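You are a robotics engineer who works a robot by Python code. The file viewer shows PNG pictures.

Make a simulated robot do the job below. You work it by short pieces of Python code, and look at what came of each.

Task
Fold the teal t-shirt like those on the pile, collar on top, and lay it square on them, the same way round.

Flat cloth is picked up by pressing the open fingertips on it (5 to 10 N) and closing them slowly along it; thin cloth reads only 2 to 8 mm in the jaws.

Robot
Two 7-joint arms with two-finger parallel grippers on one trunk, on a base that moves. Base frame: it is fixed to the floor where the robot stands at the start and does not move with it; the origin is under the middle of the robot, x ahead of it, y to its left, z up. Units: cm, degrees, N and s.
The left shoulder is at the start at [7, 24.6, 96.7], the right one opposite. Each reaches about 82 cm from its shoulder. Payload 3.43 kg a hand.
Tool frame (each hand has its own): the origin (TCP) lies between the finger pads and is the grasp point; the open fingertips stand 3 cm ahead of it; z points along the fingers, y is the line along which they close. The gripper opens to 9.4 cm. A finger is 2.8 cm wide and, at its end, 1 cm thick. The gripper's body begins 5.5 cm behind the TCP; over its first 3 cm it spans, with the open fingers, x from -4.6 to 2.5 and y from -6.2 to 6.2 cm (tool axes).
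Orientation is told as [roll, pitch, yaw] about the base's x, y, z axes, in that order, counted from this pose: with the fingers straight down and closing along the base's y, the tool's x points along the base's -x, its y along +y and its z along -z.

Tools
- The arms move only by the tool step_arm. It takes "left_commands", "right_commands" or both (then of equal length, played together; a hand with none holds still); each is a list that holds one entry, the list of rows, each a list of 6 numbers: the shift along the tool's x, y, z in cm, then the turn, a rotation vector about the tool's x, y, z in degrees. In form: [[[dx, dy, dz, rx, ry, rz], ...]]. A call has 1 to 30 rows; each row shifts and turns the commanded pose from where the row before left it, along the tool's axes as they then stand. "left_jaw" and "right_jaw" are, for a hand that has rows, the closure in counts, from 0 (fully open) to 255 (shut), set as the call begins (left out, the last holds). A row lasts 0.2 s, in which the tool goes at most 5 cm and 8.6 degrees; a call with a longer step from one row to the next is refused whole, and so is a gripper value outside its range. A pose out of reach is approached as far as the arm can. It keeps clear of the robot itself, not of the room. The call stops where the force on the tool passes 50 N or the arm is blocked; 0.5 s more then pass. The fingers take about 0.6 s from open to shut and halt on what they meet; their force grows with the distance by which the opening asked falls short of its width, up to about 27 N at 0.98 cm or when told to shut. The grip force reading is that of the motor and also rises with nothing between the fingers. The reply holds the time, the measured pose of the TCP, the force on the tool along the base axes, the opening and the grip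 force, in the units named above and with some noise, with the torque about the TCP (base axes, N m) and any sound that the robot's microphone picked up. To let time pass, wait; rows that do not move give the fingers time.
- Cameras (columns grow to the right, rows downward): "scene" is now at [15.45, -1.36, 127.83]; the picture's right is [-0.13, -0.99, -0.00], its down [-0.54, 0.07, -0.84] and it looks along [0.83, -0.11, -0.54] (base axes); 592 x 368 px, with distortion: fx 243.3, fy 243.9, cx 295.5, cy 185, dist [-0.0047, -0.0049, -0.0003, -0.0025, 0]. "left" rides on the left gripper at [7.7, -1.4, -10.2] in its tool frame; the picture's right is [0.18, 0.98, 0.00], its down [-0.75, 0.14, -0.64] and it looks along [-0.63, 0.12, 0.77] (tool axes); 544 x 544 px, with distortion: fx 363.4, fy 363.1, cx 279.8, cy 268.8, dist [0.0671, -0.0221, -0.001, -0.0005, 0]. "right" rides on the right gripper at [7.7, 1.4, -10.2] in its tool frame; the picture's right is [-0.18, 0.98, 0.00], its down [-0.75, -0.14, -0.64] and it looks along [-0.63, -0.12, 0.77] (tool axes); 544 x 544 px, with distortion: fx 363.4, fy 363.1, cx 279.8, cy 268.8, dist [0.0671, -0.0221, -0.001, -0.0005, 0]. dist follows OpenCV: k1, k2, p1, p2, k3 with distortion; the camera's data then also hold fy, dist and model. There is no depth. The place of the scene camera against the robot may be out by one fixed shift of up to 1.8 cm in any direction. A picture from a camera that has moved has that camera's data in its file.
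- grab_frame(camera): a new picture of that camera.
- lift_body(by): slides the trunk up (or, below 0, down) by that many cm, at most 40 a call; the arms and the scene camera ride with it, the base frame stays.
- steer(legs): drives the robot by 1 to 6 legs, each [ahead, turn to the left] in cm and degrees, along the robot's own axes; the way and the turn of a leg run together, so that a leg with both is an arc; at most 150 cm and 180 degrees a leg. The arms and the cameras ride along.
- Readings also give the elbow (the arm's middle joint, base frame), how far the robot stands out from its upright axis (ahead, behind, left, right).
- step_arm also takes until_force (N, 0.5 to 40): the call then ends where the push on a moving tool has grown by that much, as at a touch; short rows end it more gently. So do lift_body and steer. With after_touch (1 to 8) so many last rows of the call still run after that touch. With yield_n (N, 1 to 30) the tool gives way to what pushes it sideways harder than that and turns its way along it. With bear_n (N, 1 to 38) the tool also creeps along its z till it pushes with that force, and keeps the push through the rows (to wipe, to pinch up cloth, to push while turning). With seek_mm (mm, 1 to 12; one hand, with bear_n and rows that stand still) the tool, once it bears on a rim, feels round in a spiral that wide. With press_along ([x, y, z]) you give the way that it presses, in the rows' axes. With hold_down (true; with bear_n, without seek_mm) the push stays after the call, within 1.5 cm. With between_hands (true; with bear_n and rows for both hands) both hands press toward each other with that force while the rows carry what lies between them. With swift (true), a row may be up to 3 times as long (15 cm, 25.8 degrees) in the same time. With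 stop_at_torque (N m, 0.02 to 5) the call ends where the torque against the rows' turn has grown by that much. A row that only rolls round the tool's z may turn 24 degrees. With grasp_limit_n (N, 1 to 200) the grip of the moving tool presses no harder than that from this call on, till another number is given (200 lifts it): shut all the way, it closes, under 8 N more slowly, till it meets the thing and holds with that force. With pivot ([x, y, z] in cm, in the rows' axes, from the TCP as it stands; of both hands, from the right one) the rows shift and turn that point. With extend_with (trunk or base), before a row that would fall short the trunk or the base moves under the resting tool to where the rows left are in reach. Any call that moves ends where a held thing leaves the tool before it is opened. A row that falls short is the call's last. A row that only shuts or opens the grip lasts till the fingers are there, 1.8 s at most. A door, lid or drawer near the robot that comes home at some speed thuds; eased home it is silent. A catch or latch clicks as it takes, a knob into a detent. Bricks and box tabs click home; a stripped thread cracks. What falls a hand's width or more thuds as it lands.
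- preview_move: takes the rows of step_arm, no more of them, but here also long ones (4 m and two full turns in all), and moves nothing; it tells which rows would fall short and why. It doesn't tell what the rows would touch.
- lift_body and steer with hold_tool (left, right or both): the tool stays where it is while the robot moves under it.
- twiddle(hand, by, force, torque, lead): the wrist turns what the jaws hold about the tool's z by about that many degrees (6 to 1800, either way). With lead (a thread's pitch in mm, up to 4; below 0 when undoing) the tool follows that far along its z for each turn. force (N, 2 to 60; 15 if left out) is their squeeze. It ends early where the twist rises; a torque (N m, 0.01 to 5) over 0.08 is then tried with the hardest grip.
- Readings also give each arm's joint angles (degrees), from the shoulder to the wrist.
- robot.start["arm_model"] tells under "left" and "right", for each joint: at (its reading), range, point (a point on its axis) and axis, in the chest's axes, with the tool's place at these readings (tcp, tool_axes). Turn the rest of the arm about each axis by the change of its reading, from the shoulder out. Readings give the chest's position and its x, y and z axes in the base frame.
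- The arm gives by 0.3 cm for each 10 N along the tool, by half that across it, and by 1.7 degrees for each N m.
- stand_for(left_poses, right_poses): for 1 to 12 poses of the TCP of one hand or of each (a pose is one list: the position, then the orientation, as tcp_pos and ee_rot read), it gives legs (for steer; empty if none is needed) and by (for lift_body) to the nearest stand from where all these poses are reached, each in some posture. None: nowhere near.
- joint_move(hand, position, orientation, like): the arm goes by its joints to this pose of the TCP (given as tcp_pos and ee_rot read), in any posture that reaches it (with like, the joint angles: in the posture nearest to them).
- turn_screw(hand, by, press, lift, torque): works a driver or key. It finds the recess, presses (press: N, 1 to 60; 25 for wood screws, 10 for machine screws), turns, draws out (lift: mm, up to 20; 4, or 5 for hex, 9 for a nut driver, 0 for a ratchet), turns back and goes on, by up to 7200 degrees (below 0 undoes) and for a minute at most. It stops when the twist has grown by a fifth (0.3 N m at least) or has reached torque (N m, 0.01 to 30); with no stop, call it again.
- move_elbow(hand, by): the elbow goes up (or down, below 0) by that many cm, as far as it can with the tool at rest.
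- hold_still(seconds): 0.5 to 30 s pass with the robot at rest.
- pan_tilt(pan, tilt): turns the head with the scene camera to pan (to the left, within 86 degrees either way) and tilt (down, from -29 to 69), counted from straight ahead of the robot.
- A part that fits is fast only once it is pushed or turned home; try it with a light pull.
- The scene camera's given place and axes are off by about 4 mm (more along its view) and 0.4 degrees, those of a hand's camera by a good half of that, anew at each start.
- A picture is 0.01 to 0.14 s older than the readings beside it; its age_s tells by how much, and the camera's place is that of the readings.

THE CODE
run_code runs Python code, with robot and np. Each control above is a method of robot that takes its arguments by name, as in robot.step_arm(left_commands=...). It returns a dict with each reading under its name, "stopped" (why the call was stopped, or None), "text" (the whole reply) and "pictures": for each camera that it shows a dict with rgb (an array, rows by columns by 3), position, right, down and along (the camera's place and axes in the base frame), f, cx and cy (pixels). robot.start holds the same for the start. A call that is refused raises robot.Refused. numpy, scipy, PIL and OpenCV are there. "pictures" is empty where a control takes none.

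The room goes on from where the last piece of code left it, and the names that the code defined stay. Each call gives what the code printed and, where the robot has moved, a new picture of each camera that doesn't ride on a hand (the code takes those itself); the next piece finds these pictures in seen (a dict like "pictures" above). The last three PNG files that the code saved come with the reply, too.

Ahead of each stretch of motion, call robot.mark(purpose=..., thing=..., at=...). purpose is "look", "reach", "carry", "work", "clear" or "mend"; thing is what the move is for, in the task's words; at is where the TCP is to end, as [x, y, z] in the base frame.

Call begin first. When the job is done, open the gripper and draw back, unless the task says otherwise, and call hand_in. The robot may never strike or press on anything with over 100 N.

Request:
begin()

```text
The code runs in /workdir/runs/start0.
t: 0.0
left_tcp_pos: [49.26, 12.92, 114.8]
left_ee_rot: [0.0, 0.0, 0.0]
left_ft_force: [0.0, 0.0, 0.0]
left_torque: [0.0, 0.0, 0.0]
left_width: 9.4
left_grip_force: 0.1
left_joint angles: [152.1, 11.9, 48.1, 58.4, 22.5, -137.4, 84.6]
left_elbow: [22.2, 28.4, 121.2]
right_tcp_pos: [37.59, -28.31, 116.66]
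right_ee_rot: [0.0, -0.1, 0.1]
right_ft_force: [0.0, 0.0, 0.0]
right_torque: [0.0, 0.0, 0.0]
right_width: 9.4
right_grip_force: 0.1
right_joint angles: [169.6, 44.2, 50.5, 86.4, 30.5, -160.3, 105.7]
right_elbow: [12.91, -43.2, 118.4]
trunk travel left (down, up): [-54.7, 29.3]
robot x, y, heading: [-0.46, 0.25, -0.2]
stands out: [54.0, 27.0, 36.0, 51.0]
chest position: [0.01, -0.01, 96.72]
chest axes: [[1.0, 0.0, -0.0001], [0.0, 1.0, 0.0001], [0.0001, -0.0001, 1.0]]
head pan, tilt: [-7.4, 33.0]
at 0 s; pictures: scene
```

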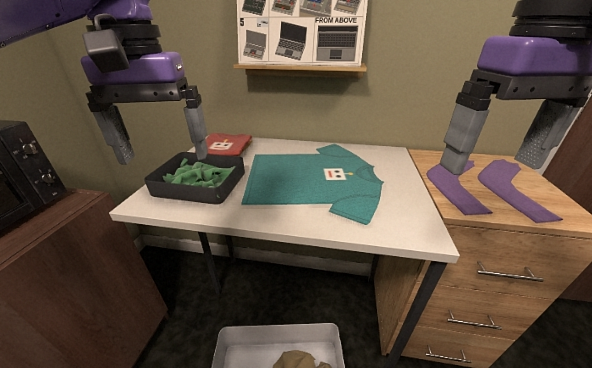

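```python
from PIL import Image
import cv2, json
print(robot.start.keys())
def save(p,name,scale=1,crop=None):
    im=Image.fromarray(p['rgb'])
    if crop: im=im.crop(crop)
    if scale!=1: im=im.resize((int(im.width*scale),int(im.height*scale)),Image.LANCZOS)
    im.save(name)
P={}
for c in ['scene','left','right']:
    r=robot.grab_frame(camera=c)
    print(r.keys())
    P[c]=r['pictures'][c]
    print({k:v for k,v in P[c].items() if k!='rgb'})
save(P['scene'],'s.png',4,(130,110,450,270))
save(P['left'],'l.png',1.5)
save(P['right'],'r.png',1.5)
print(robot.start['arm_model'])
```

```text
dict_keys(['stopped', 'text', 't', 'left_tcp_pos', 'left_ee_rot', 'left_ft_force', 'left_torque', 'left_width', 'left_grip_force', 'left_joint angles', 'left_elbow', 'right_tcp_pos', 'right_ee_rot', 'right_ft_force', 'right_torque', 'right_width', 'right_grip_force', 'right_joint angles', 'right_elbow', 'trunk travel left (down, up)', 'robot x, y, heading', 'stands out', 'chest position', 'chest axes', 'head pan, tilt', 'pictures', 'arm_model'])
dict_keys(['stopped', 'text', 'taken', 'pictures'])
{'position': array([ 15.45,  -1.36, 127.83]), 'right': array([-1.281e-01, -9.918e-01, -1.000e-04]), 'down': array([-0.5398,  0.0698, -0.8389]), 'along': array([ 0.832 , -0.1074, -0.5443]), 'f': 243.3, 'cx': 295.5, 'cy': 185.0, 'fy': 243.9, 'dist': array([-0.0047, -0.0049, -0.0003, -0.0025,  0.    ]), 'model': 'radial', 'age_s': 0.017}
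dict_keys(['stopped', 'text', 'taken', 'pictures'])
{'position': array([ 41.55,  11.42, 124.94]), 'right': array([-0.1862,  0.9825,  0.0014]), 'down': array([0.7544, 0.1421, 0.6409]), 'along': array([ 0.6295,  0.1204, -0.7676]), 'f': 363.4, 'cx': 279.8, 'cy': 268.8, 'fy': 363.1, 'dist': array([ 0.0671, -0.0221, -0.001 , -0.0005,  0.    ]), 'model': 'radial', 'age_s': 0.03}
dict_keys(['stopped', 'text', 'taken', 'pictures'])
{'position': array([ 29.88, -26.83, 126.87]), 'right': array([1.814e-01, 9.834e-01, 9.000e-04]), 'down': array([ 0.7546, -0.1398,  0.6411]), 'along': array([ 0.6307, -0.1156, -0.7674]), 'f': 363.4, 'cx': 279.8, 'cy': 268.8, 'fy': 363.1, 'dist': array([ 0.0671, -0.0221, -0.001 , -0.0005,  0.    ]), 'model': 'radial', 'age_s': 0.041}
{'left': {'at': [152.1, 11.85, 48.09, 58.38, 22.53, -137.43, 84.63], 'range': [[-66.0, 170.0], [-23.0, 147.0], [-147.0, 147.0], [2.0, 144.0], [-164.0, 164.0], [-164.0, 164.0], [-172.0, 172.0]], 'point': [[6.99, 17.71, 0.01], [6.99, 24.64, 0.01], [10.97, 26.42, 7.52], [22.21, 28.42, 24.52], [30.94, 24.59, 30.22], [49.21, 12.93, 37.1], [49.22, 12.93, 31.6]], 'axis': [[0.0, -1.0, 0.0001], [-0.8838, 0.0, 0.4678], [-0.4578, -0.2054, -0.865], [0.5936, 0.6537, -0.4694], [-0.8036, 0.5125, -0.3024], [-0.8625, -0.0817, 0.4995], [-0.0008, -0.0004, 1.0]], 'slides': [False, False, False, False, False, False, False], 'tcp': [49.23, 12.94, 18.1], 'tool_axes': [[-1.0, -0.0006, -0.0008], [-0.0006, 1.0, 0.0004], [0.0008, 0.0004, -1.0]]}, 'right': {'at': [169.58, 44.17, 50.48, 86.41, 30.53, -160.3, 105.67], 'range': [[-66.0, 170.0], [-23.0, 147.0], [-147.0, 147.0], [2.0, 144.0], [-164.0, 164.0], [-164.0, 164.0], [-172.0, 172.0]], 'point': [[6.99, -17.7, 0.01], [6.99, -24.62, 0.01], [8.11, -30.67, 6.14], [12.89, -43.15, 21.67], [20.94, -39.87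, 28.57], [37.54, -28.3, 38.96], [37.55, -28.3, 33.46]], 'axis': [[0.0, -1.0, 0.0001], [0.9835, 0.0, -0.1807], [0.1296, -0.6967, 0.7056], [-0.6786, 0.4565, 0.5754], [0.7296, 0.5087, 0.4569], [0.8341, 0.235, -0.499], [0.0013, 0.0004, -1.0]], 'slides': [False, False, False, False, False, False, False], 'tcp': [37.56, -28.29, 19.96], 'tool_axes': [[-1.0, -0.0012, -0.0013], [-0.0012, 1.0, 0.0004], [0.0013, 0.0004, -1.0]]}}
at 0 s; pictures: s.png, l.png, r.png
```

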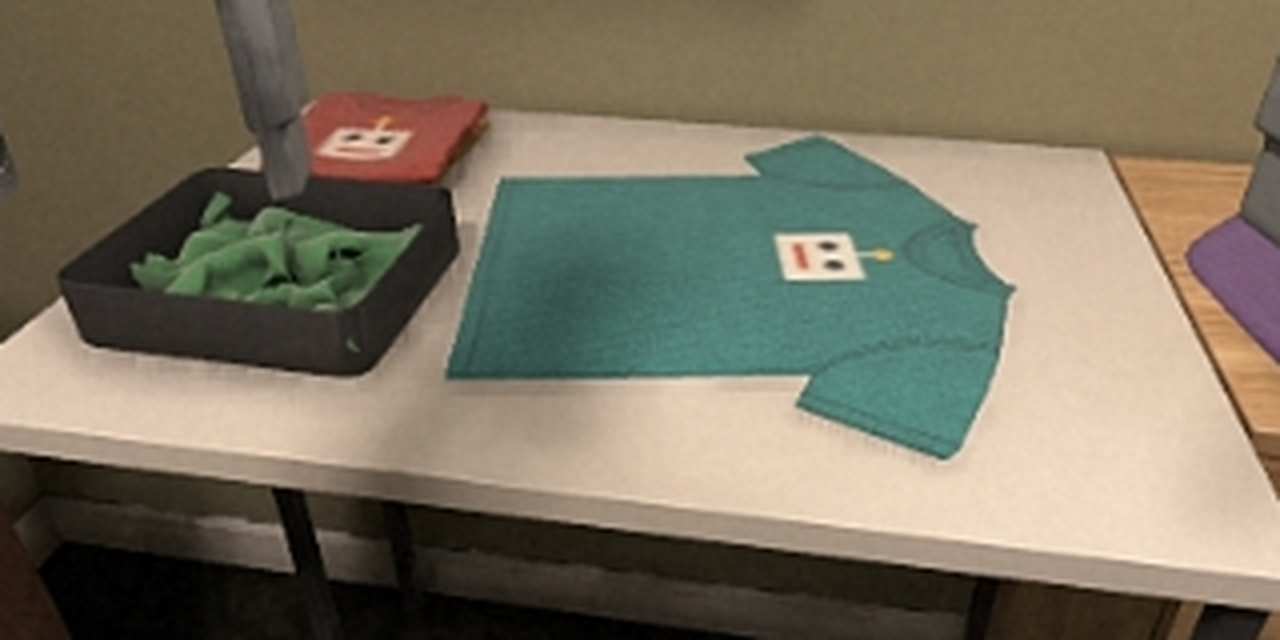

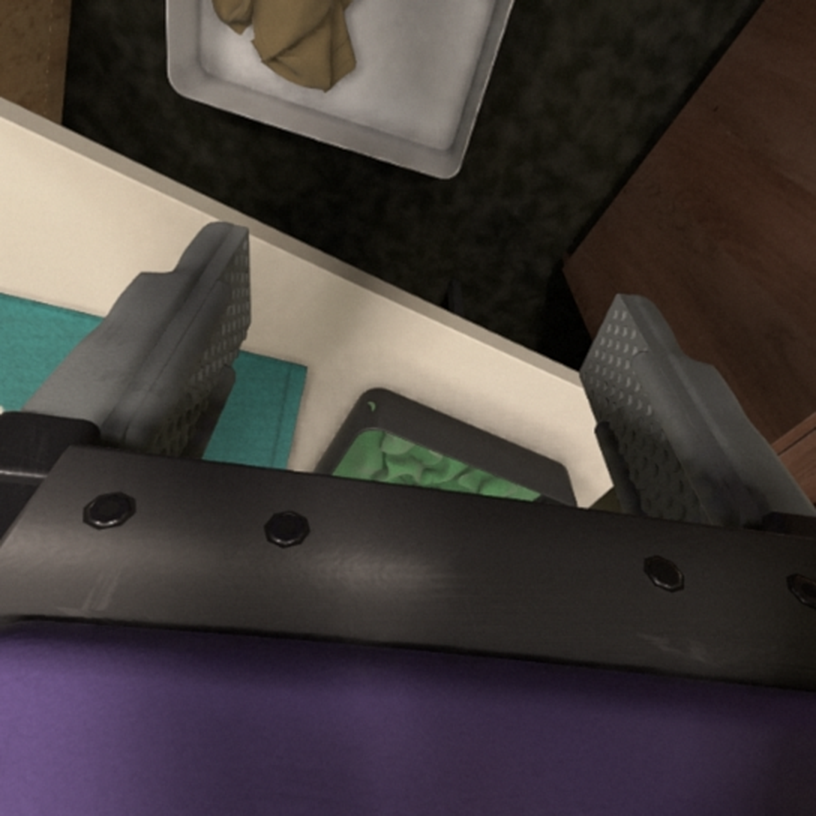

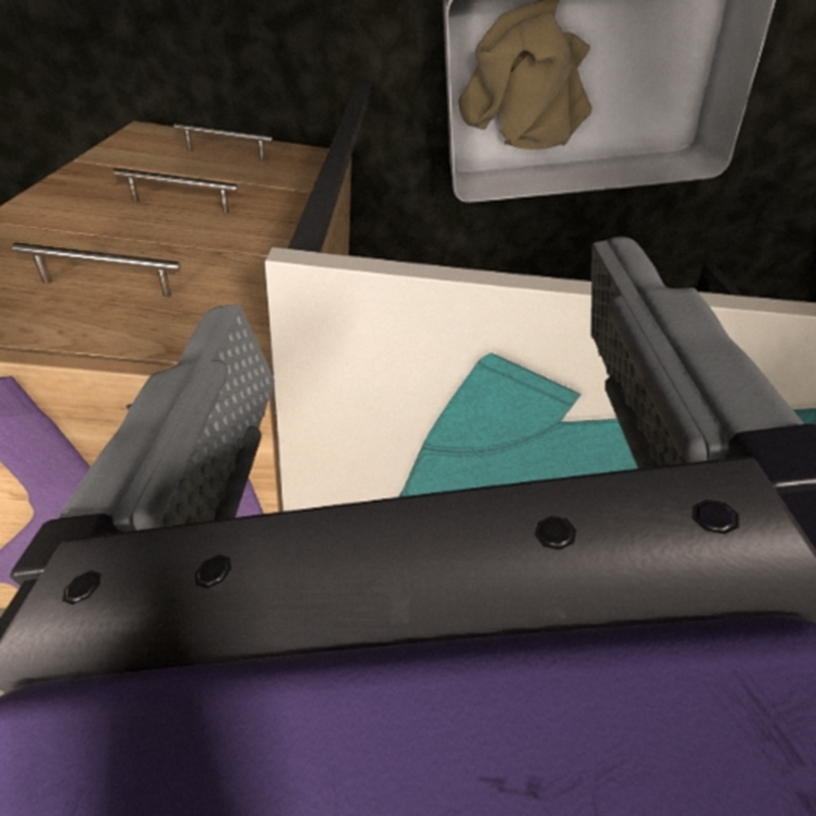

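```python
def ray(p,u,v):
    K=np.array([[p['f'],0,p['cx']],[0,p.get('fy',p['f']),p['cy']],[0,0,1]])
    n=cv2.undistortPoints(np.array([[[u,v]]],float),K,np.array(p['dist'],float))[0,0]
    d=n[0]*np.array(p['right'])+n[1]*np.array(p['down'])+np.array(p['along'])
    return np.array(p['position'],float),d/np.linalg.norm(d)
def tri(*rs):
    A=np.zeros((3,3));b=np.zeros(3)
    for o,d in rs:
        M=np.eye(3)-np.outer(d,d);A+=M;b+=M@o
    x=np.linalg.solve(A,b)
    return x,[np.linalg.norm(np.cross(x-o,d)) for o,d in rs]
def onz(p,u,v,z):
    o,d=ray(p,u,v);return o+d*(z-o[2])/d[2]
def proj(p,X):
    X=np.atleast_2d(np.array(X,float))-p['position']
    R=np.array([p['right'],p['down'],p['along']])
    K=np.array([[p['f'],0,p['cx']],[0,p.get('fy',p['f']),p['cy']],[0,0,1]])
    return cv2.projectPoints(X@R.T,np.zeros(3),np.zeros(3),K,np.array(p['dist'],float))[0][:,0]
np.set_printoptions(precision=2,suppress=True)
S=lambda u,v:(130+(u+.5)/4-.5,110+(v+.5)/4-.5)
H=lambda u,v:((u+.5)/1.5-.5,(v+.5)/1.5-.5)
print(tri(ray(P['scene'],*S(447,377)),ray(P['left'],*H(307,366))))
print(tri(ray(P['scene'],*S(950,460)),ray(P['right'],*H(491,352))))
print(tri(ray(P['scene'],*S(796,406)),ray(P['right'],*H(581,394))))
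print(tri(ray(P['scene'],459,255),ray(P['right'],*H(266,260))))
def topdown(p,z,x0,x1,y0,y1,s=10,grid=5):
    # picture: up = +x, left = +y
    xs=np.arange(x1,x0,-1/s);ys=np.arange(y1,y0,-1/s)
    X,Y=np.meshgrid(xs,ys,indexing='ij')
    uv=proj(p,np.c_[X.ravel(),Y.ravel(),np.full(X.size,z)]).reshape(X.shape+(2,)).astype(np.float32)
    im=cv2.remap(p['rgb'],uv[...,0],uv[...,1],cv2.INTER_CUBIC)
    im=np.ascontiguousarray(im)
    if grid:
        ov=im.copy()
        for x in np.arange(np.ceil(x0/grid)*grid,x1,grid):
            r=int(round((x1-x)*s));cv2.line(ov,(0,r),(im.shape[1],r),(255,255,255),1);cv2.putText(im,'%d'%x,(2,r-2),0,.4,(255,255,0),1);cv2.putText(ov,'%d'%x,(2,r-2),0,.4,(255,255,0),1)
        for y in np.arange(np.ceil(y0/grid)*grid,y1,grid):
            c=int(round((y1-y)*s));cv2.line(ov,(c,0),(c,im.shape[0]),(255,255,255),1);cv2.putText(im,'%d'%y,(c+2,12),0,.4,(255,255,0),1);cv2.putText(ov,'%d'%y,(c+2,12),0,.4,(255,255,0),1)
        im=cv2.addWeighted(im,.75,ov,.25,0)
    return im
```

```text
(array([71.02,  6.85, 86.33]), [np.float64(0.21173903438202832), np.float64(0.21173903438203207)])
(array([ 59.11, -25.5 ,  85.58]), [np.float64(0.1241882994506869), np.float64(0.12418829945068878)])
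(array([ 66.24, -17.26,  85.  ]), [np.float64(0.20835182567347943), np.float64(0.20835182567348748)])
(array([ 47.1 , -42.5 ,  85.29]), [np.float64(0.18066921745949271), np.float64(0.18066921745948164)])
at 0 s; pictures: none, as the robot has not moved
```

```python
Image.fromarray(topdown(P['scene'],85.5,35,135,-60,60,9)).save('t.png')
save(P['scene'],'s.png',10,(190,120,270,170))
```

```text
at 0 s; pictures: t.png, s.png
```

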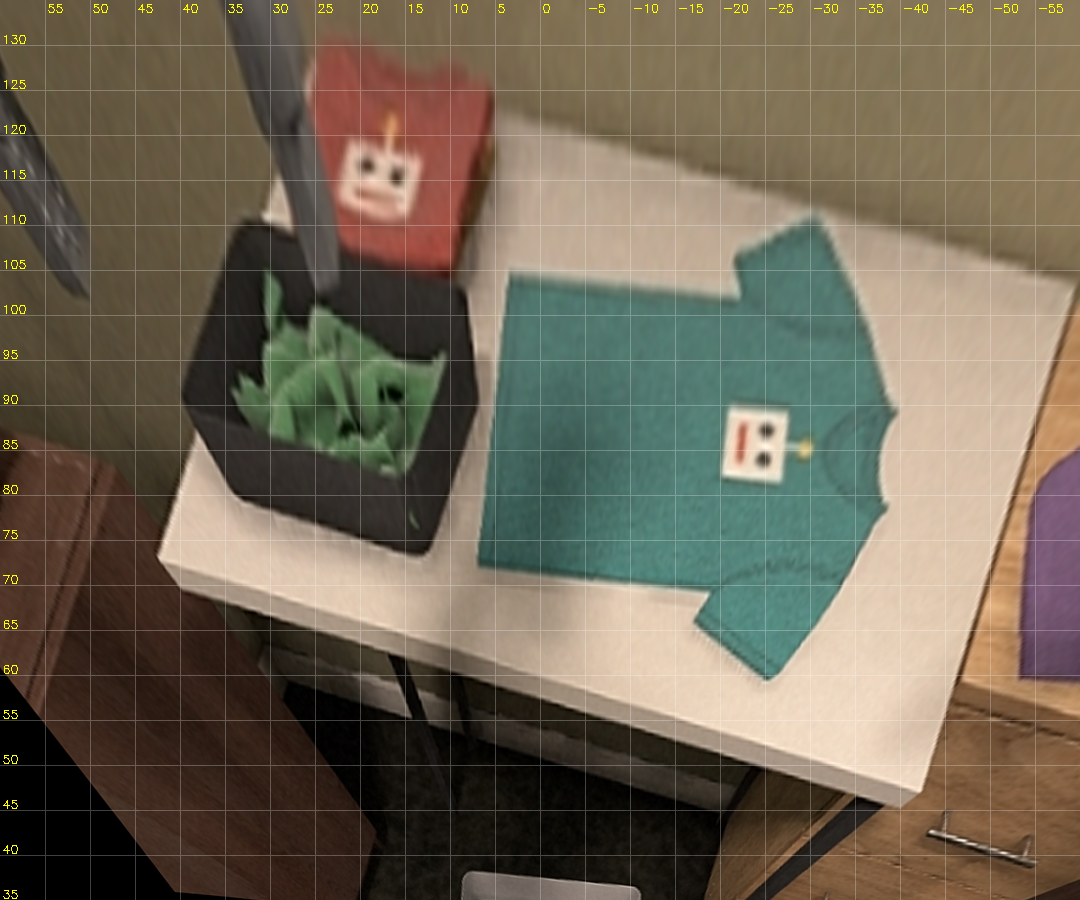

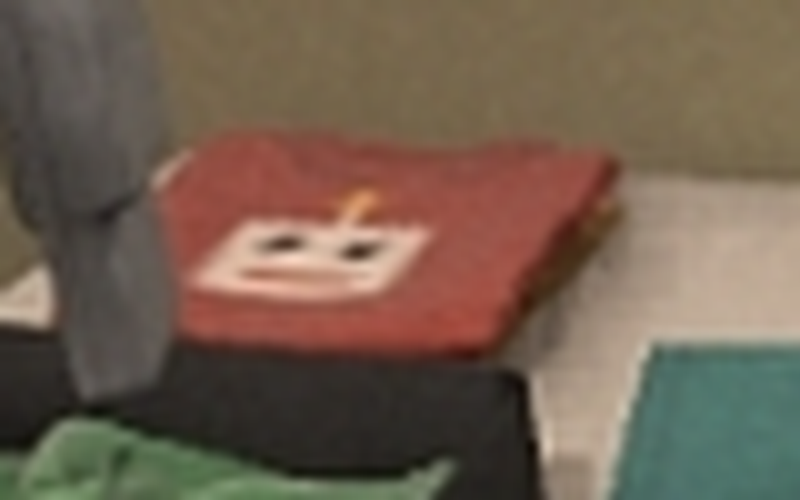

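```python
print(tri(ray(P['left'],*H(455,178)),ray(P['right'],*H(725,172)),ray(P['scene'],220,327)))
print(tri(ray(P['left'],*H(176,92)),ray(P['right'],*H(460,201)),ray(P['scene'],337,324)))
robot.mark(purpose='look',thing='floor in front of the table',at=[49.3,12.9,114.8])
r=robot.pan_tilt(pan=-7,tilt=62)
print(r['text'])
P['floor']=robot.grab_frame(camera='scene')['pictures']['scene']
save(P['floor'],'s.png',2)
```

```text
(array([74.17, 24.16, 17.72]), [np.float64(0.49592323879468697), np.float64(0.3598299235752506), np.float64(0.521134736830861)])
(array([ 69.77, -26.28,  16.9 ]), [np.float64(0.629168456185278), np.float64(0.35747998509776757), np.float64(0.8599553623986316)])
t: 1.3
left_tcp_pos: [49.26, 12.92, 114.8]
left_ee_rot: [0.0, 0.0, 0.0]
left_ft_force: [0.1, -0.1, 0.0]
left_torque: [0.02, 0.02, 0.01]
left_width: 9.4
left_grip_force: 0.0
left_joint angles: [152.1, 11.8, 48.1, 58.4, 22.5, -137.4, 84.6]
left_elbow: [22.2, 28.4, 121.2]
right_tcp_pos: [37.59, -28.31, 116.66]
right_ee_rot: [0.0, -0.1, 0.1]
right_ft_force: [0.1, 0.2, -0.1]
right_torque: [-0.02, 0.02, 0.0]
right_width: 9.4
right_grip_force: 0.1
right_joint angles: [169.6, 44.2, 50.5, 86.4, 30.5, -160.3, 105.7]
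right_elbow: [12.91, -43.2, 118.4]
trunk travel left (down, up): [-54.7, 29.3]
robot x, y, heading: [-0.46, 0.25, -0.2]
stands out: [54.0, 27.0, 36.0, 51.0]
chest position: [0.01, -0.01, 96.72]
chest axes: [[1.0, 0.0, -0.0001], [0.0, 1.0, 0.0001], [0.0001, -0.0001, 1.0]]
head pan, tilt: [-7.0, 61.9]
at 1 s; pictures: scene, s.png
```

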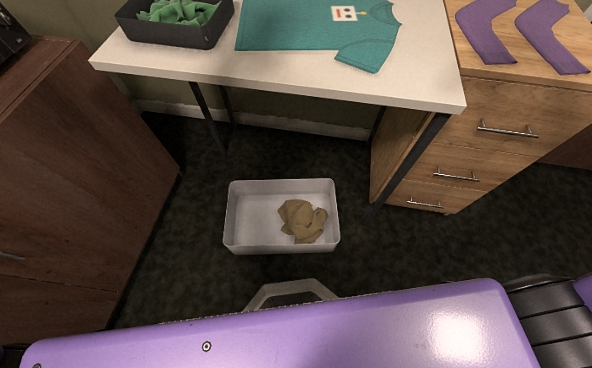

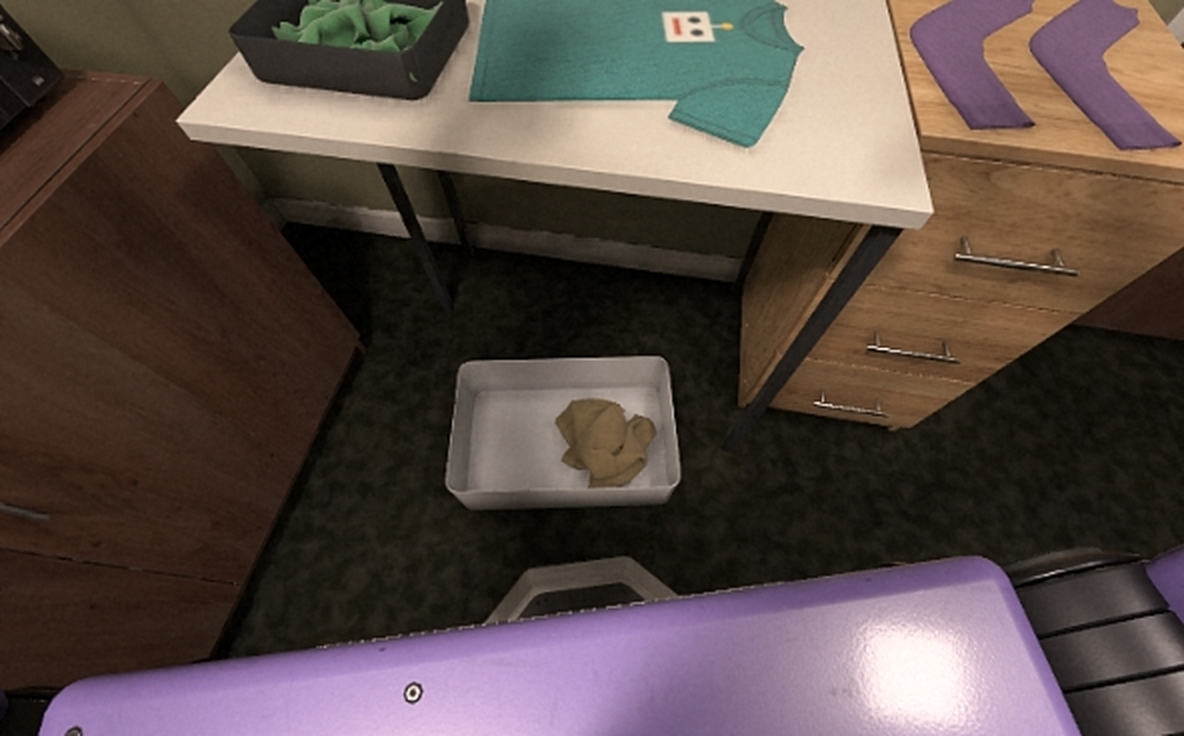

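```python
F=P['floor']
for uv in [(447,487),(680,483),(668,356),(458,362)]:
    print('bin rim',onz(F,uv[0]/2,uv[1]/2,17))
for uv in [(470,509),(665,505),(450,310),(728,447),(363,347),(215,655),(740,405),(900,428),(470,255),(738,285)]:
    print('floor',uv,onz(F,uv[0]/2,uv[1]/2,0))
for z in (10,20,30,40):
    print('base',z,onz(F,527/2,570/2,z),onz(F,630/2,557/2,z))
Image.fromarray(topdown(F,0,-10,140,-90,90,6,10)).save('t.png')
for pose in [[96,3,88.5,0,0,0],[103,24,91,0,0,0],[103,24,91,0,-30,0]]:
    print(pose, robot.stand_for(left_poses=[pose]))
```

```text
bin rim [43.57 27.01 17.  ]
bin rim [ 38.14 -23.88  17.  ]
bin rim [ 70.07 -27.54  17.  ]
bin rim [74.78 24.78 17.  ]
floor (470, 509) [42.33 25.71  0.  ]
floor (665, 505) [ 37.3  -22.68   0.  ]
floor (450, 310) [103.42  31.4    0.  ]
floor (728, 447) [ 50.13 -42.2    0.  ]
floor (363, 347) [93.25 56.58  0.  ]
floor (215, 655) [17.29 81.45  0.  ]
floor (740, 405) [ 61.56 -48.58   0.  ]
floor (900, 428) [ 49.53 -90.12   0.  ]
floor (470, 255) [124.63  25.18   0.  ]
floor (738, 285) [102.   -58.96   0.  ]
base 10 [25.31 11.4  10.  ] [ 25.16 -11.14  10.  ]
base 20 [24.16 10.32 20.  ] [ 24.02 -10.24  20.  ]
base 30 [23.01  9.23 30.  ] [22.89 -9.33 30.  ]
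base 40 [21.86  8.14 40.  ] [21.75 -8.43 40.  ]
[96, 3, 88.5, 0, 0, 0] {'stopped': None, 'text': 'legs: None\nby: None', 'legs': None, 'by': None, 'pictures': {}}
[103, 24, 91, 0, 0, 0] {'stopped': None, 'text': 'legs: None\nby: None', 'legs': None, 'by': None, 'pictures': {}}
[103, 24, 91, 0, -30, 0] {'stopped': None, 'text': 'legs: [[0.0, 68.2], [40.39, 0.0], [0.0, -158.2]]\nby: 10.0', 'legs': [[0.0, 68.2], [40.39, 0.0], [0.0, -158.2]], 'by': 10.0, 'pictures': {}}
at 1 s; pictures: scene, t.png
```

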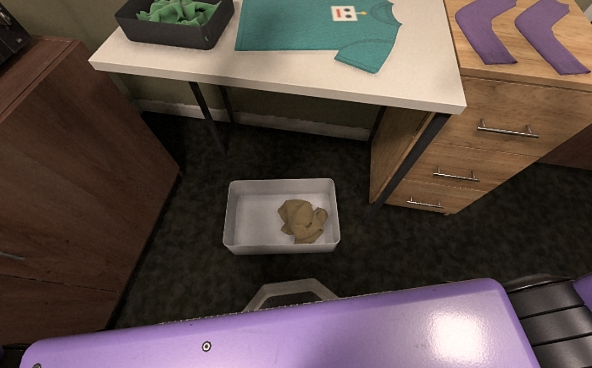

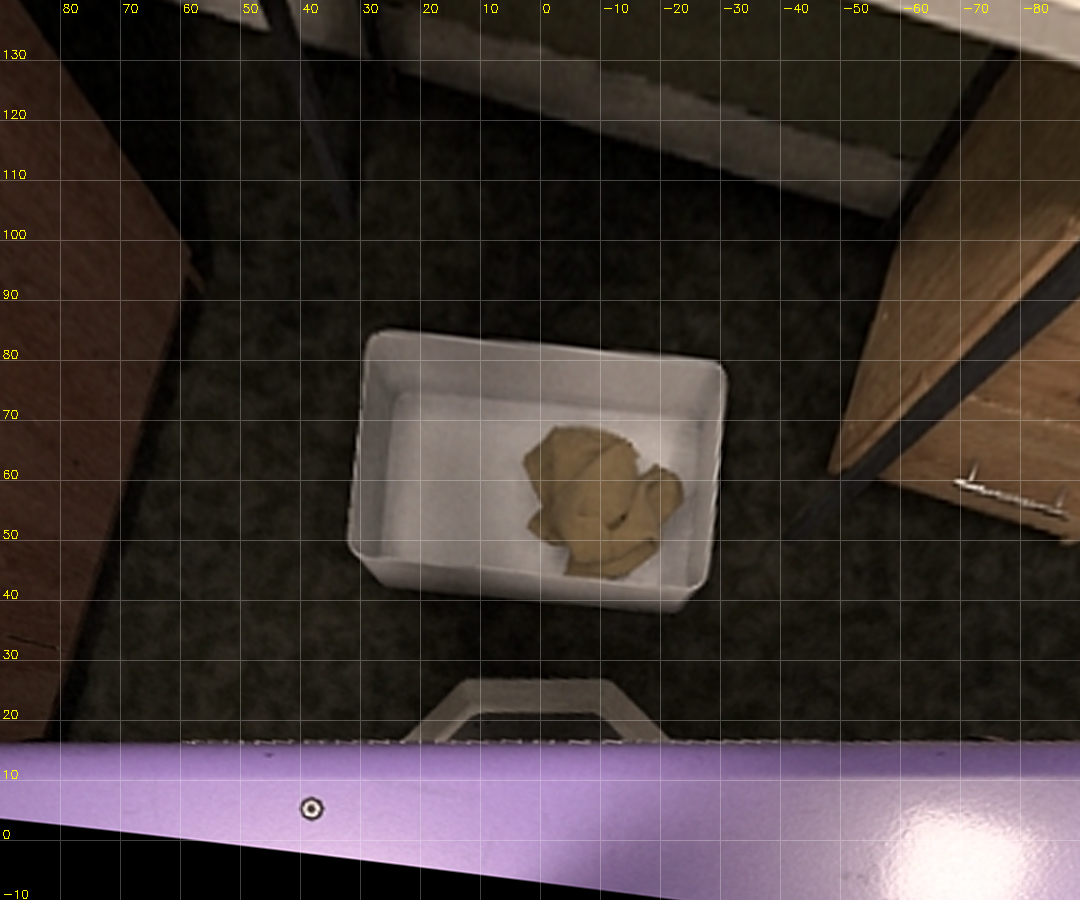

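```python
import os
print(os.cpu_count())
def avg(cam,n=6):
    ps=[robot.grab_frame(camera=cam)['pictures'][cam] for _ in range(n)]
    p=dict(ps[-1]); p['rgb']=np.mean([q['rgb'].astype(float) for q in ps],0).round().astype(np.uint8); return p
F=avg('scene'); P['floor']=F
g=((F['rgb']/255.)**0.5*255).astype(np.uint8)
Image.fromarray(g).crop((140,60,440,330)).resize((1200,1080),Image.LANCZOS).save('s.png')
from scipy.spatial.transform import Rotation as Rot
from scipy.optimize import least_squares
AM=robot.start['arm_model']
R0=np.diag([-1.,1,-1])
def RM(rpy): return Rot.from_euler('xyz',rpy,degrees=True).as_matrix()@R0
def RPY(R): return Rot.from_matrix(R@R0).as_euler('xyz',degrees=True)
def fk(h,q):
    m=AM[h];R=np.eye(3);t=np.zeros(3);pts=[]
    for i in range(7):
        a=np.array(m['axis'][i]);a=a/np.linalg.norm(a);p=np.array(m['point'][i])
        pts.append(R@p+t)
        Ri=Rot.from_rotvec(a*np.radians(q[i]-m['at'][i])).as_matrix()
        t=t+R@(p-Ri@p);R=R@Ri
    return R@np.array(m['tcp'])+t,R@np.array(m['tool_axes']).T,np.array(pts)
def ik(h,pos,R,chest,head,q0):
    Rb=Rot.from_euler('z',head,degrees=True).as_matrix()
    p=Rb.T@(np.array(pos)-chest);Rr=Rb.T@R
    lo,hi=np.array(AM[h]['range']).T
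    def f(q):
        a,b,_=fk(h,q)
        return np.r_[a-p,Rot.from_matrix(b@Rr.T).as_rotvec()*30,(q-q0)*0.001]
    s=least_squares(f,np.clip(q0,lo+1,hi-1),bounds=(lo,hi))
    return s.x,np.linalg.norm(s.fun[:6])
for h in ['left','right']:
    q=np.array(AM[h]['at']); 
    for e in (2,10,20,30,40):
        q[3]=e; pts=fk(h,q)[2]; print(h,e,np.linalg.norm(pts[5]-pts[1]))
for h,pos,yaw in [('left',[79.3,3.6,88.5],-95.5),('right',[75.8,-33.2,88.5],84.5)]:
    print(h,ik(h,pos,RM([0,0,yaw]),np.array([11.5,-1,107]),-6,np.array(AM[h]['at'])))
try:
    import numba; print('numba')
except Exception as e: print(e)
print(os.popen('which gcc g++ cc clang').read())
```

```text
2
left 2 62.4818971425292
left 10 62.66937192588965
left 20 62.476588183356995
left 30 61.81078046797204
left 40 60.67709677287473
right 2 62.49238937931676
right 10 62.67903278835732
right 20 62.485131316486274
right 30 61.81812658736161
right 40 60.68317537204284
left (array([102.8 ,   1.77,  49.09,  34.67, -20.06, -95.51, -36.4 ]), np.float64(0.0004895612799311954))
right (array([102.53,  20.12,  57.29,  42.46, -31.52, -96.65, -44.69]), np.float64(0.0007265663665618479))
No module named 'numba'
at 1 s; pictures: s.png
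```

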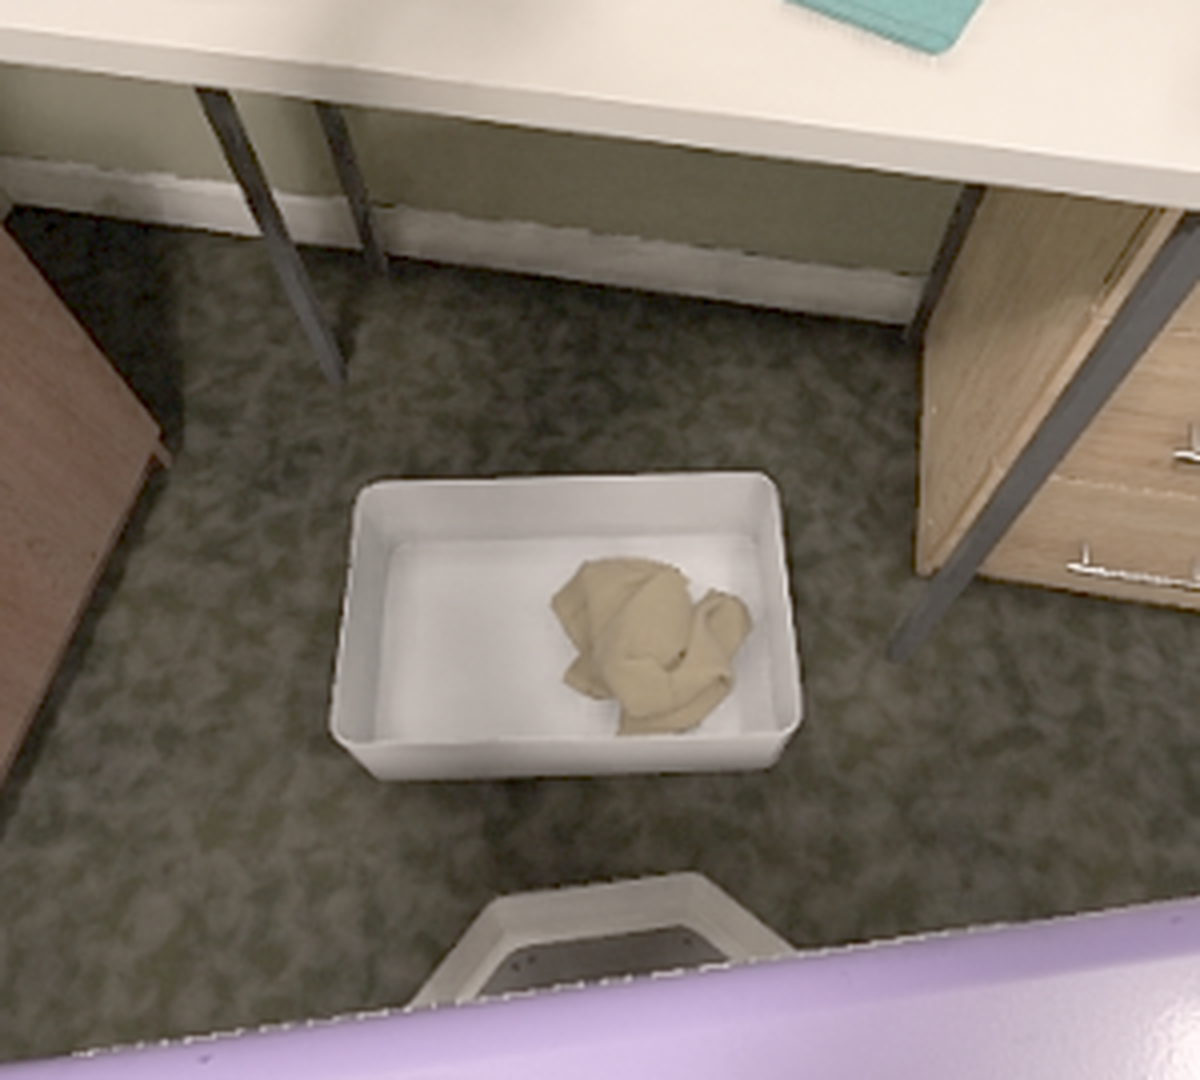

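```python
robot.mark(purpose='reach',thing='teal t-shirt',at=[62.3,7.3,114.8])
r=robot.steer(legs=[[11.5,-6]])
print(r['text'])
F=avg('scene'); P['floor2']=F
Image.fromarray(topdown(F,0,-10,140,-90,90,6,10)).save('t.png')
```

```text
t: 3.0
left_tcp_pos: [61.87, 7.26, 114.72]
left_ee_rot: [0.1, 0.1, -5.8]
left_ft_force: [0.6, -0.2, -0.3]
left_torque: [0.01, 0.08, -0.01]
left_width: 9.4
left_grip_force: 0.1
left_joint angles: [152.1, 11.8, 48.1, 58.4, 22.5, -137.4, 84.6]
left_elbow: [36.4, 25.5, 121.2]
right_tcp_pos: [46.09, -32.59, 116.56]
right_ee_rot: [0.1, 0.0, -5.7]
right_ft_force: [0.9, -0.8, -0.6]
right_torque: [0.1, 0.12, 0.02]
right_width: 9.4
right_grip_force: 0.1
right_joint angles: [169.6, 44.2, 50.5, 86.5, 30.5, -160.3, 105.6]
right_elbow: [19.9, -44.8, 118.4]
trunk travel left (down, up): [-54.7, 29.3]
robot x, y, heading: [11.47, -0.47, -5.8]
stands out: [54.0, 27.0, 36.0, 51.0]
chest position: [11.53, -0.61, 96.71]
chest axes: [[0.9949, -0.1009, -0.0014], [0.1009, 0.9949, 0.0005], [0.0013, -0.0006, 1.0]]
head pan, tilt: [-7.0, 61.9]
at 3 s; pictures: scene, t.png
```

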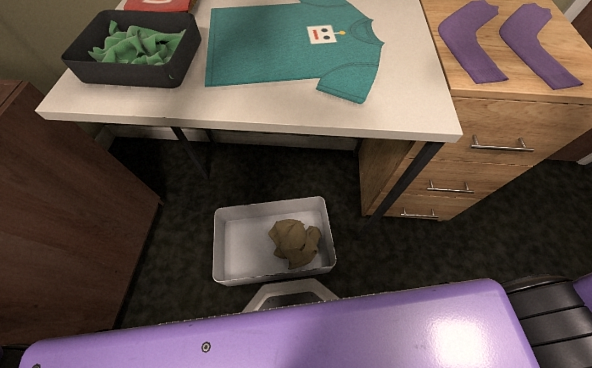

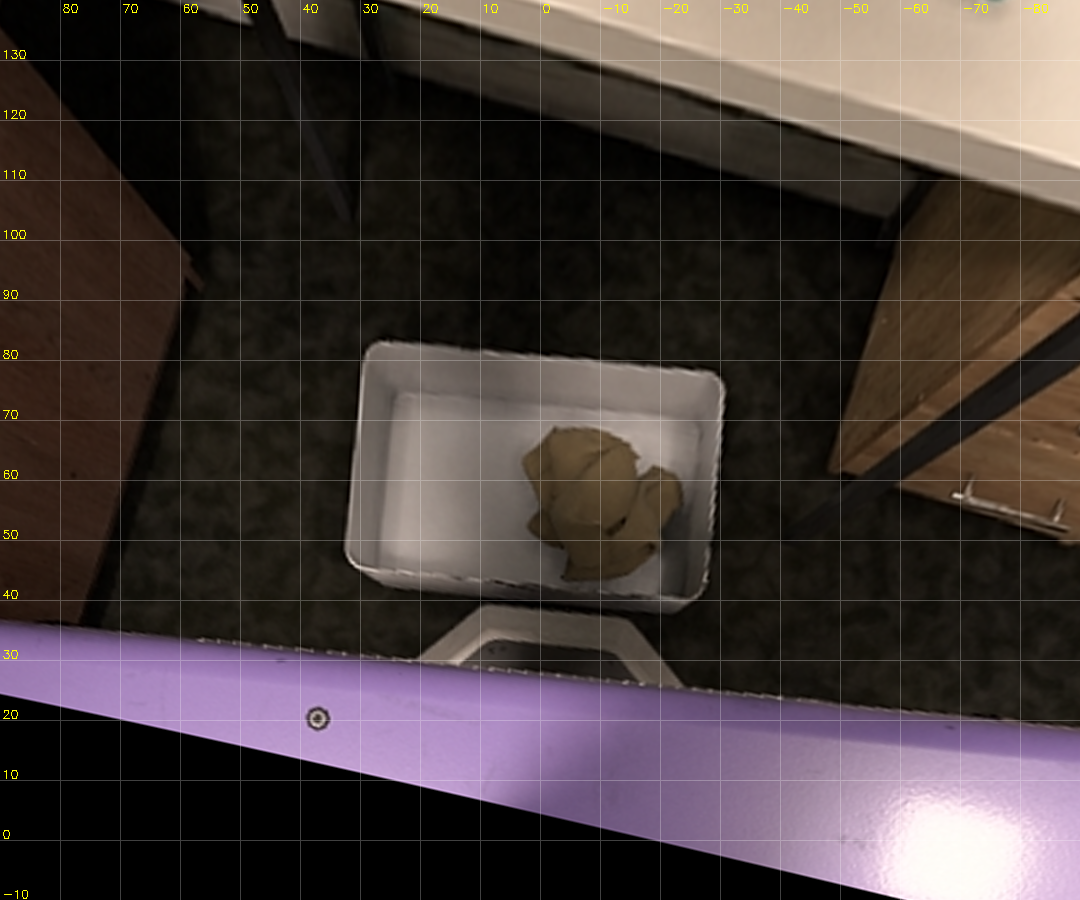

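```python
robot.mark(purpose='look',thing='teal t-shirt and the pile',at=[61.9,7.3,114.7])
r=robot.pan_tilt(pan=0,tilt=42)
P['a']=avg('scene',10)
robot.mark(purpose='reach',thing='teal t-shirt',at=[61.9,7.3,125.7])
r=robot.lift_body(by=11)
print(r['text'])
P['b']=avg('scene',10)
Image.fromarray(topdown(P['a'],88.5,85,130,-5,40,20)).save('t.png')
Image.fromarray(topdown(P['b'],88.5,85,130,-5,40,20)).save('t2.png')
Image.fromarray(topdown(P['b'],85.5,45,125,-55,45,12)).save('t3.png')
```

```text
t: 6.2
left_tcp_pos: [61.76, 7.27, 125.72]
left_ee_rot: [0.0, 0.0, -5.8]
left_ft_force: [0.3, -0.4, -0.3]
left_torque: [0.05, 0.06, -0.01]
left_width: 9.4
left_grip_force: 0.1
left_joint angles: [152.0, 12.0, 48.3, 58.6, 22.2, -137.2, 84.6]
left_elbow: [36.4, 25.5, 132.2]
right_tcp_pos: [45.99, -32.6, 127.57]
right_ee_rot: [0.0, 0.0, -5.7]
right_ft_force: [1.2, -0.2, -0.1]
right_torque: [0.03, 0.17, 0.0]
right_width: 9.4
right_grip_force: 0.1
right_joint angles: [169.5, 44.4, 50.6, 86.6, 30.3, -160.2, 105.6]
right_elbow: [19.9, -44.9, 129.3]
trunk travel left (down, up): [-65.7, 18.3]
robot x, y, heading: [11.48, -0.47, -5.8]
stands out: [54.0, 27.0, 36.0, 51.0]
chest position: [11.45, -0.58, 107.74]
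chest axes: [[0.9949, -0.1011, -0.0003], [0.1011, 0.9949, 0.0002], [0.0003, -0.0002, 1.0]]
head pan, tilt: [0.0, 42.0]
at 6 s; pictures: scene, t.png, t2.png, t3.png
```

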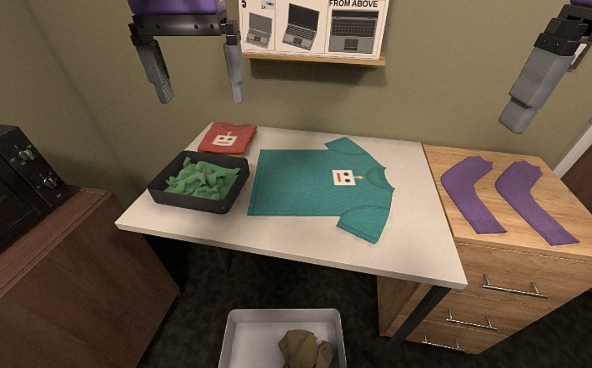

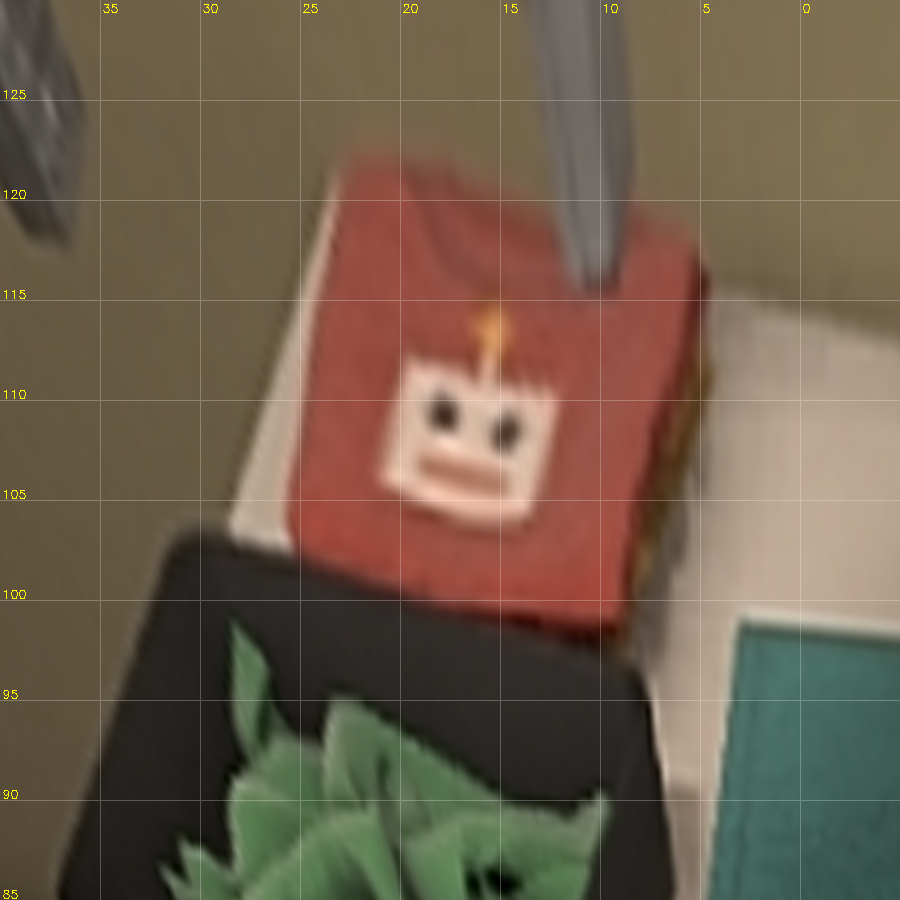

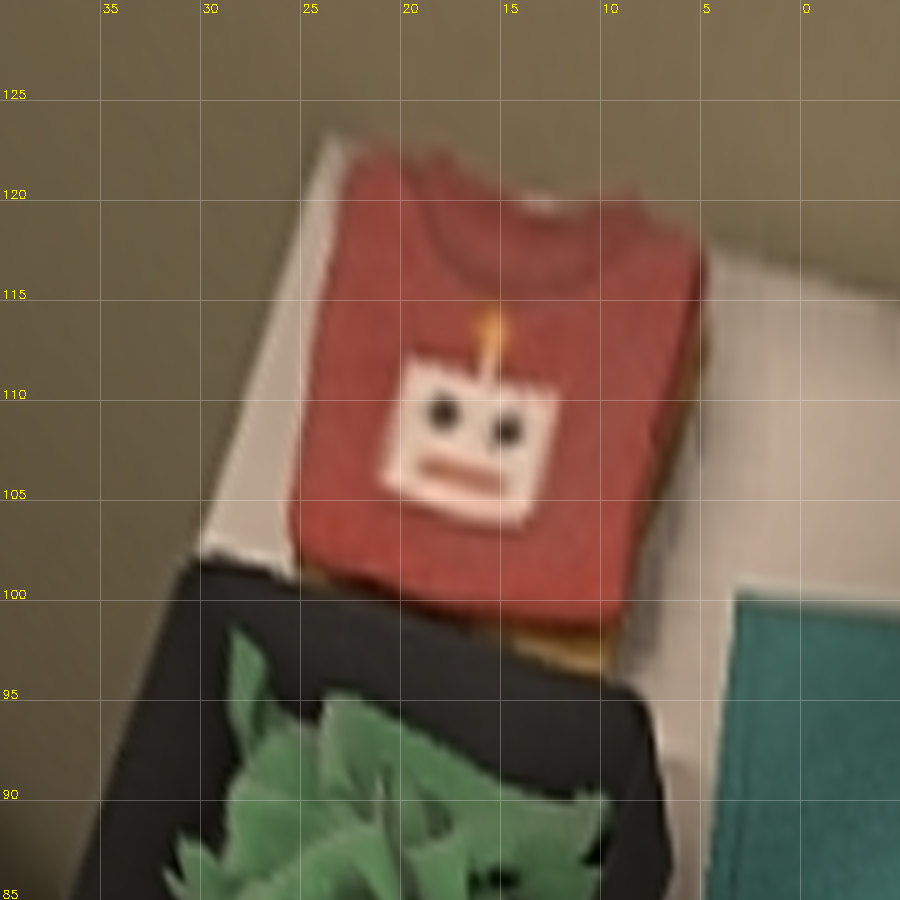

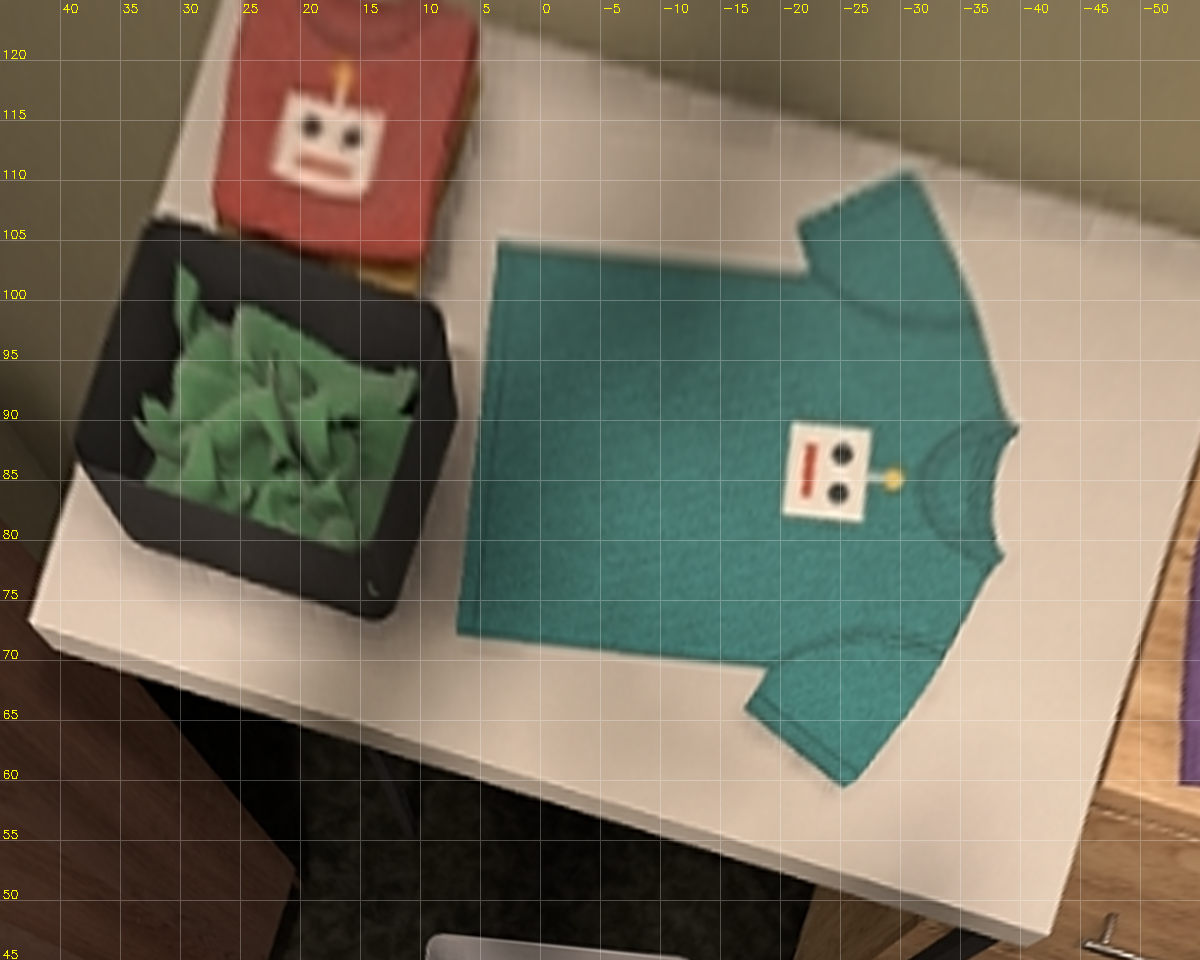

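```python
ims=[topdown(P[k],92.5,62,105,0,42,12) for k in ['scene','a','b','floor2']]
Image.fromarray(np.vstack([np.hstack(ims[:2]),np.hstack(ims[2:])])).save('t.png')
from scipy.spatial.transform import Slerp
from scipy.interpolate import PchipInterpolator
last=r
def pose(h,rd=None):
    rd=rd or last
    return np.array(rd[h+'_tcp_pos'],float),RM(rd[h+'_ee_rot'])
def to_rows(start,poses):
    p,R=start;rows=[]
    for p2,R2 in poses:
        rows.append(list(map(float,np.r_[R.T@(p2-p),np.degrees(Rot.from_matrix(R.T@R2).as_rotvec())])))
        p,R=p2,R2
    return rows
def ease(n,a=0.25):
    t=(np.arange(n)+.5)/n
    v=np.minimum(1,np.minimum(t,1-t)/a) if a>0 else np.ones(n)
    return np.cumsum(v)/v.sum()
def path(start,wps,n,ts=None,a=0.25):
    ps=np.array([start[0]]+[np.array(w[0],float) for w in wps]);Rs=[start[1]]+[w[1] for w in wps]
    if ts is None:
        d=[max(np.linalg.norm(ps[i+1]-ps[i]),np.degrees(Rot.from_matrix(Rs[i].T@Rs[i+1]).magnitude())*.58,1e-3) for i in range(len(wps))]
        ts=np.r_[0,np.cumsum(d)]/sum(d)
    else: ts=np.r_[0,ts]
    s=np.clip(ease(n,a),0,ts[-1])
    pp=PchipInterpolator(ts,ps)(s);RR=Slerp(ts,Rot.from_matrix(np.array(Rs)))(s).as_matrix()
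    return list(zip(pp,RR))
def chk(rows):
    a=np.array(rows);return np.linalg.norm(a[:,:3],axis=1).max().round(2),np.linalg.norm(a[:,3:],axis=1).max().round(2)
def brief(r):
    print('t',r['t'],'stopped:',r['stopped'])
    for h in ['left','right']:
        print(h,r[h+'_tcp_pos'],r[h+'_ee_rot'],'F',r[h+'_ft_force'],'w',r[h+'_width'],'g',r[h+'_grip_force'],'q',r[h+'_joint angles'])
O=np.array([88.55,5.2]);U=np.array([-0.102,-0.995]);V=np.array([0.995,-0.102])
pL=O+2.6*U-8.8*V;pR=O+38.8*U-8.8*V
RL=RM([0,0,-95.8]);RR=RM([0,0,84.2])
rl=to_rows(pose('left'),path(pose('left'),[(np.r_[pL+[-5,1],106],RM([0,0,-66])),(np.r_[pL,95],RL)],18,ts=[.66,1]))
rr=to_rows(pose('right'),path(pose('right'),[(np.r_[pR+[-7,0],106],RM([0,0,54])),(np.r_[pR,95],RR)],18,ts=[.66,1]))
print(chk(rl),chk(rr))
print(robot.preview_move(left_commands=[rl+[[0,0,7,0,0,0]]],right_commands=[rr+[[0,0,7,0,0,0]]])['text'])
```

```text
(np.float64(2.66), np.float64(6.73)) (np.float64(3.77), np.float64(6.67))
every row is in reach
at 6 s; pictures: scene, t.png
```

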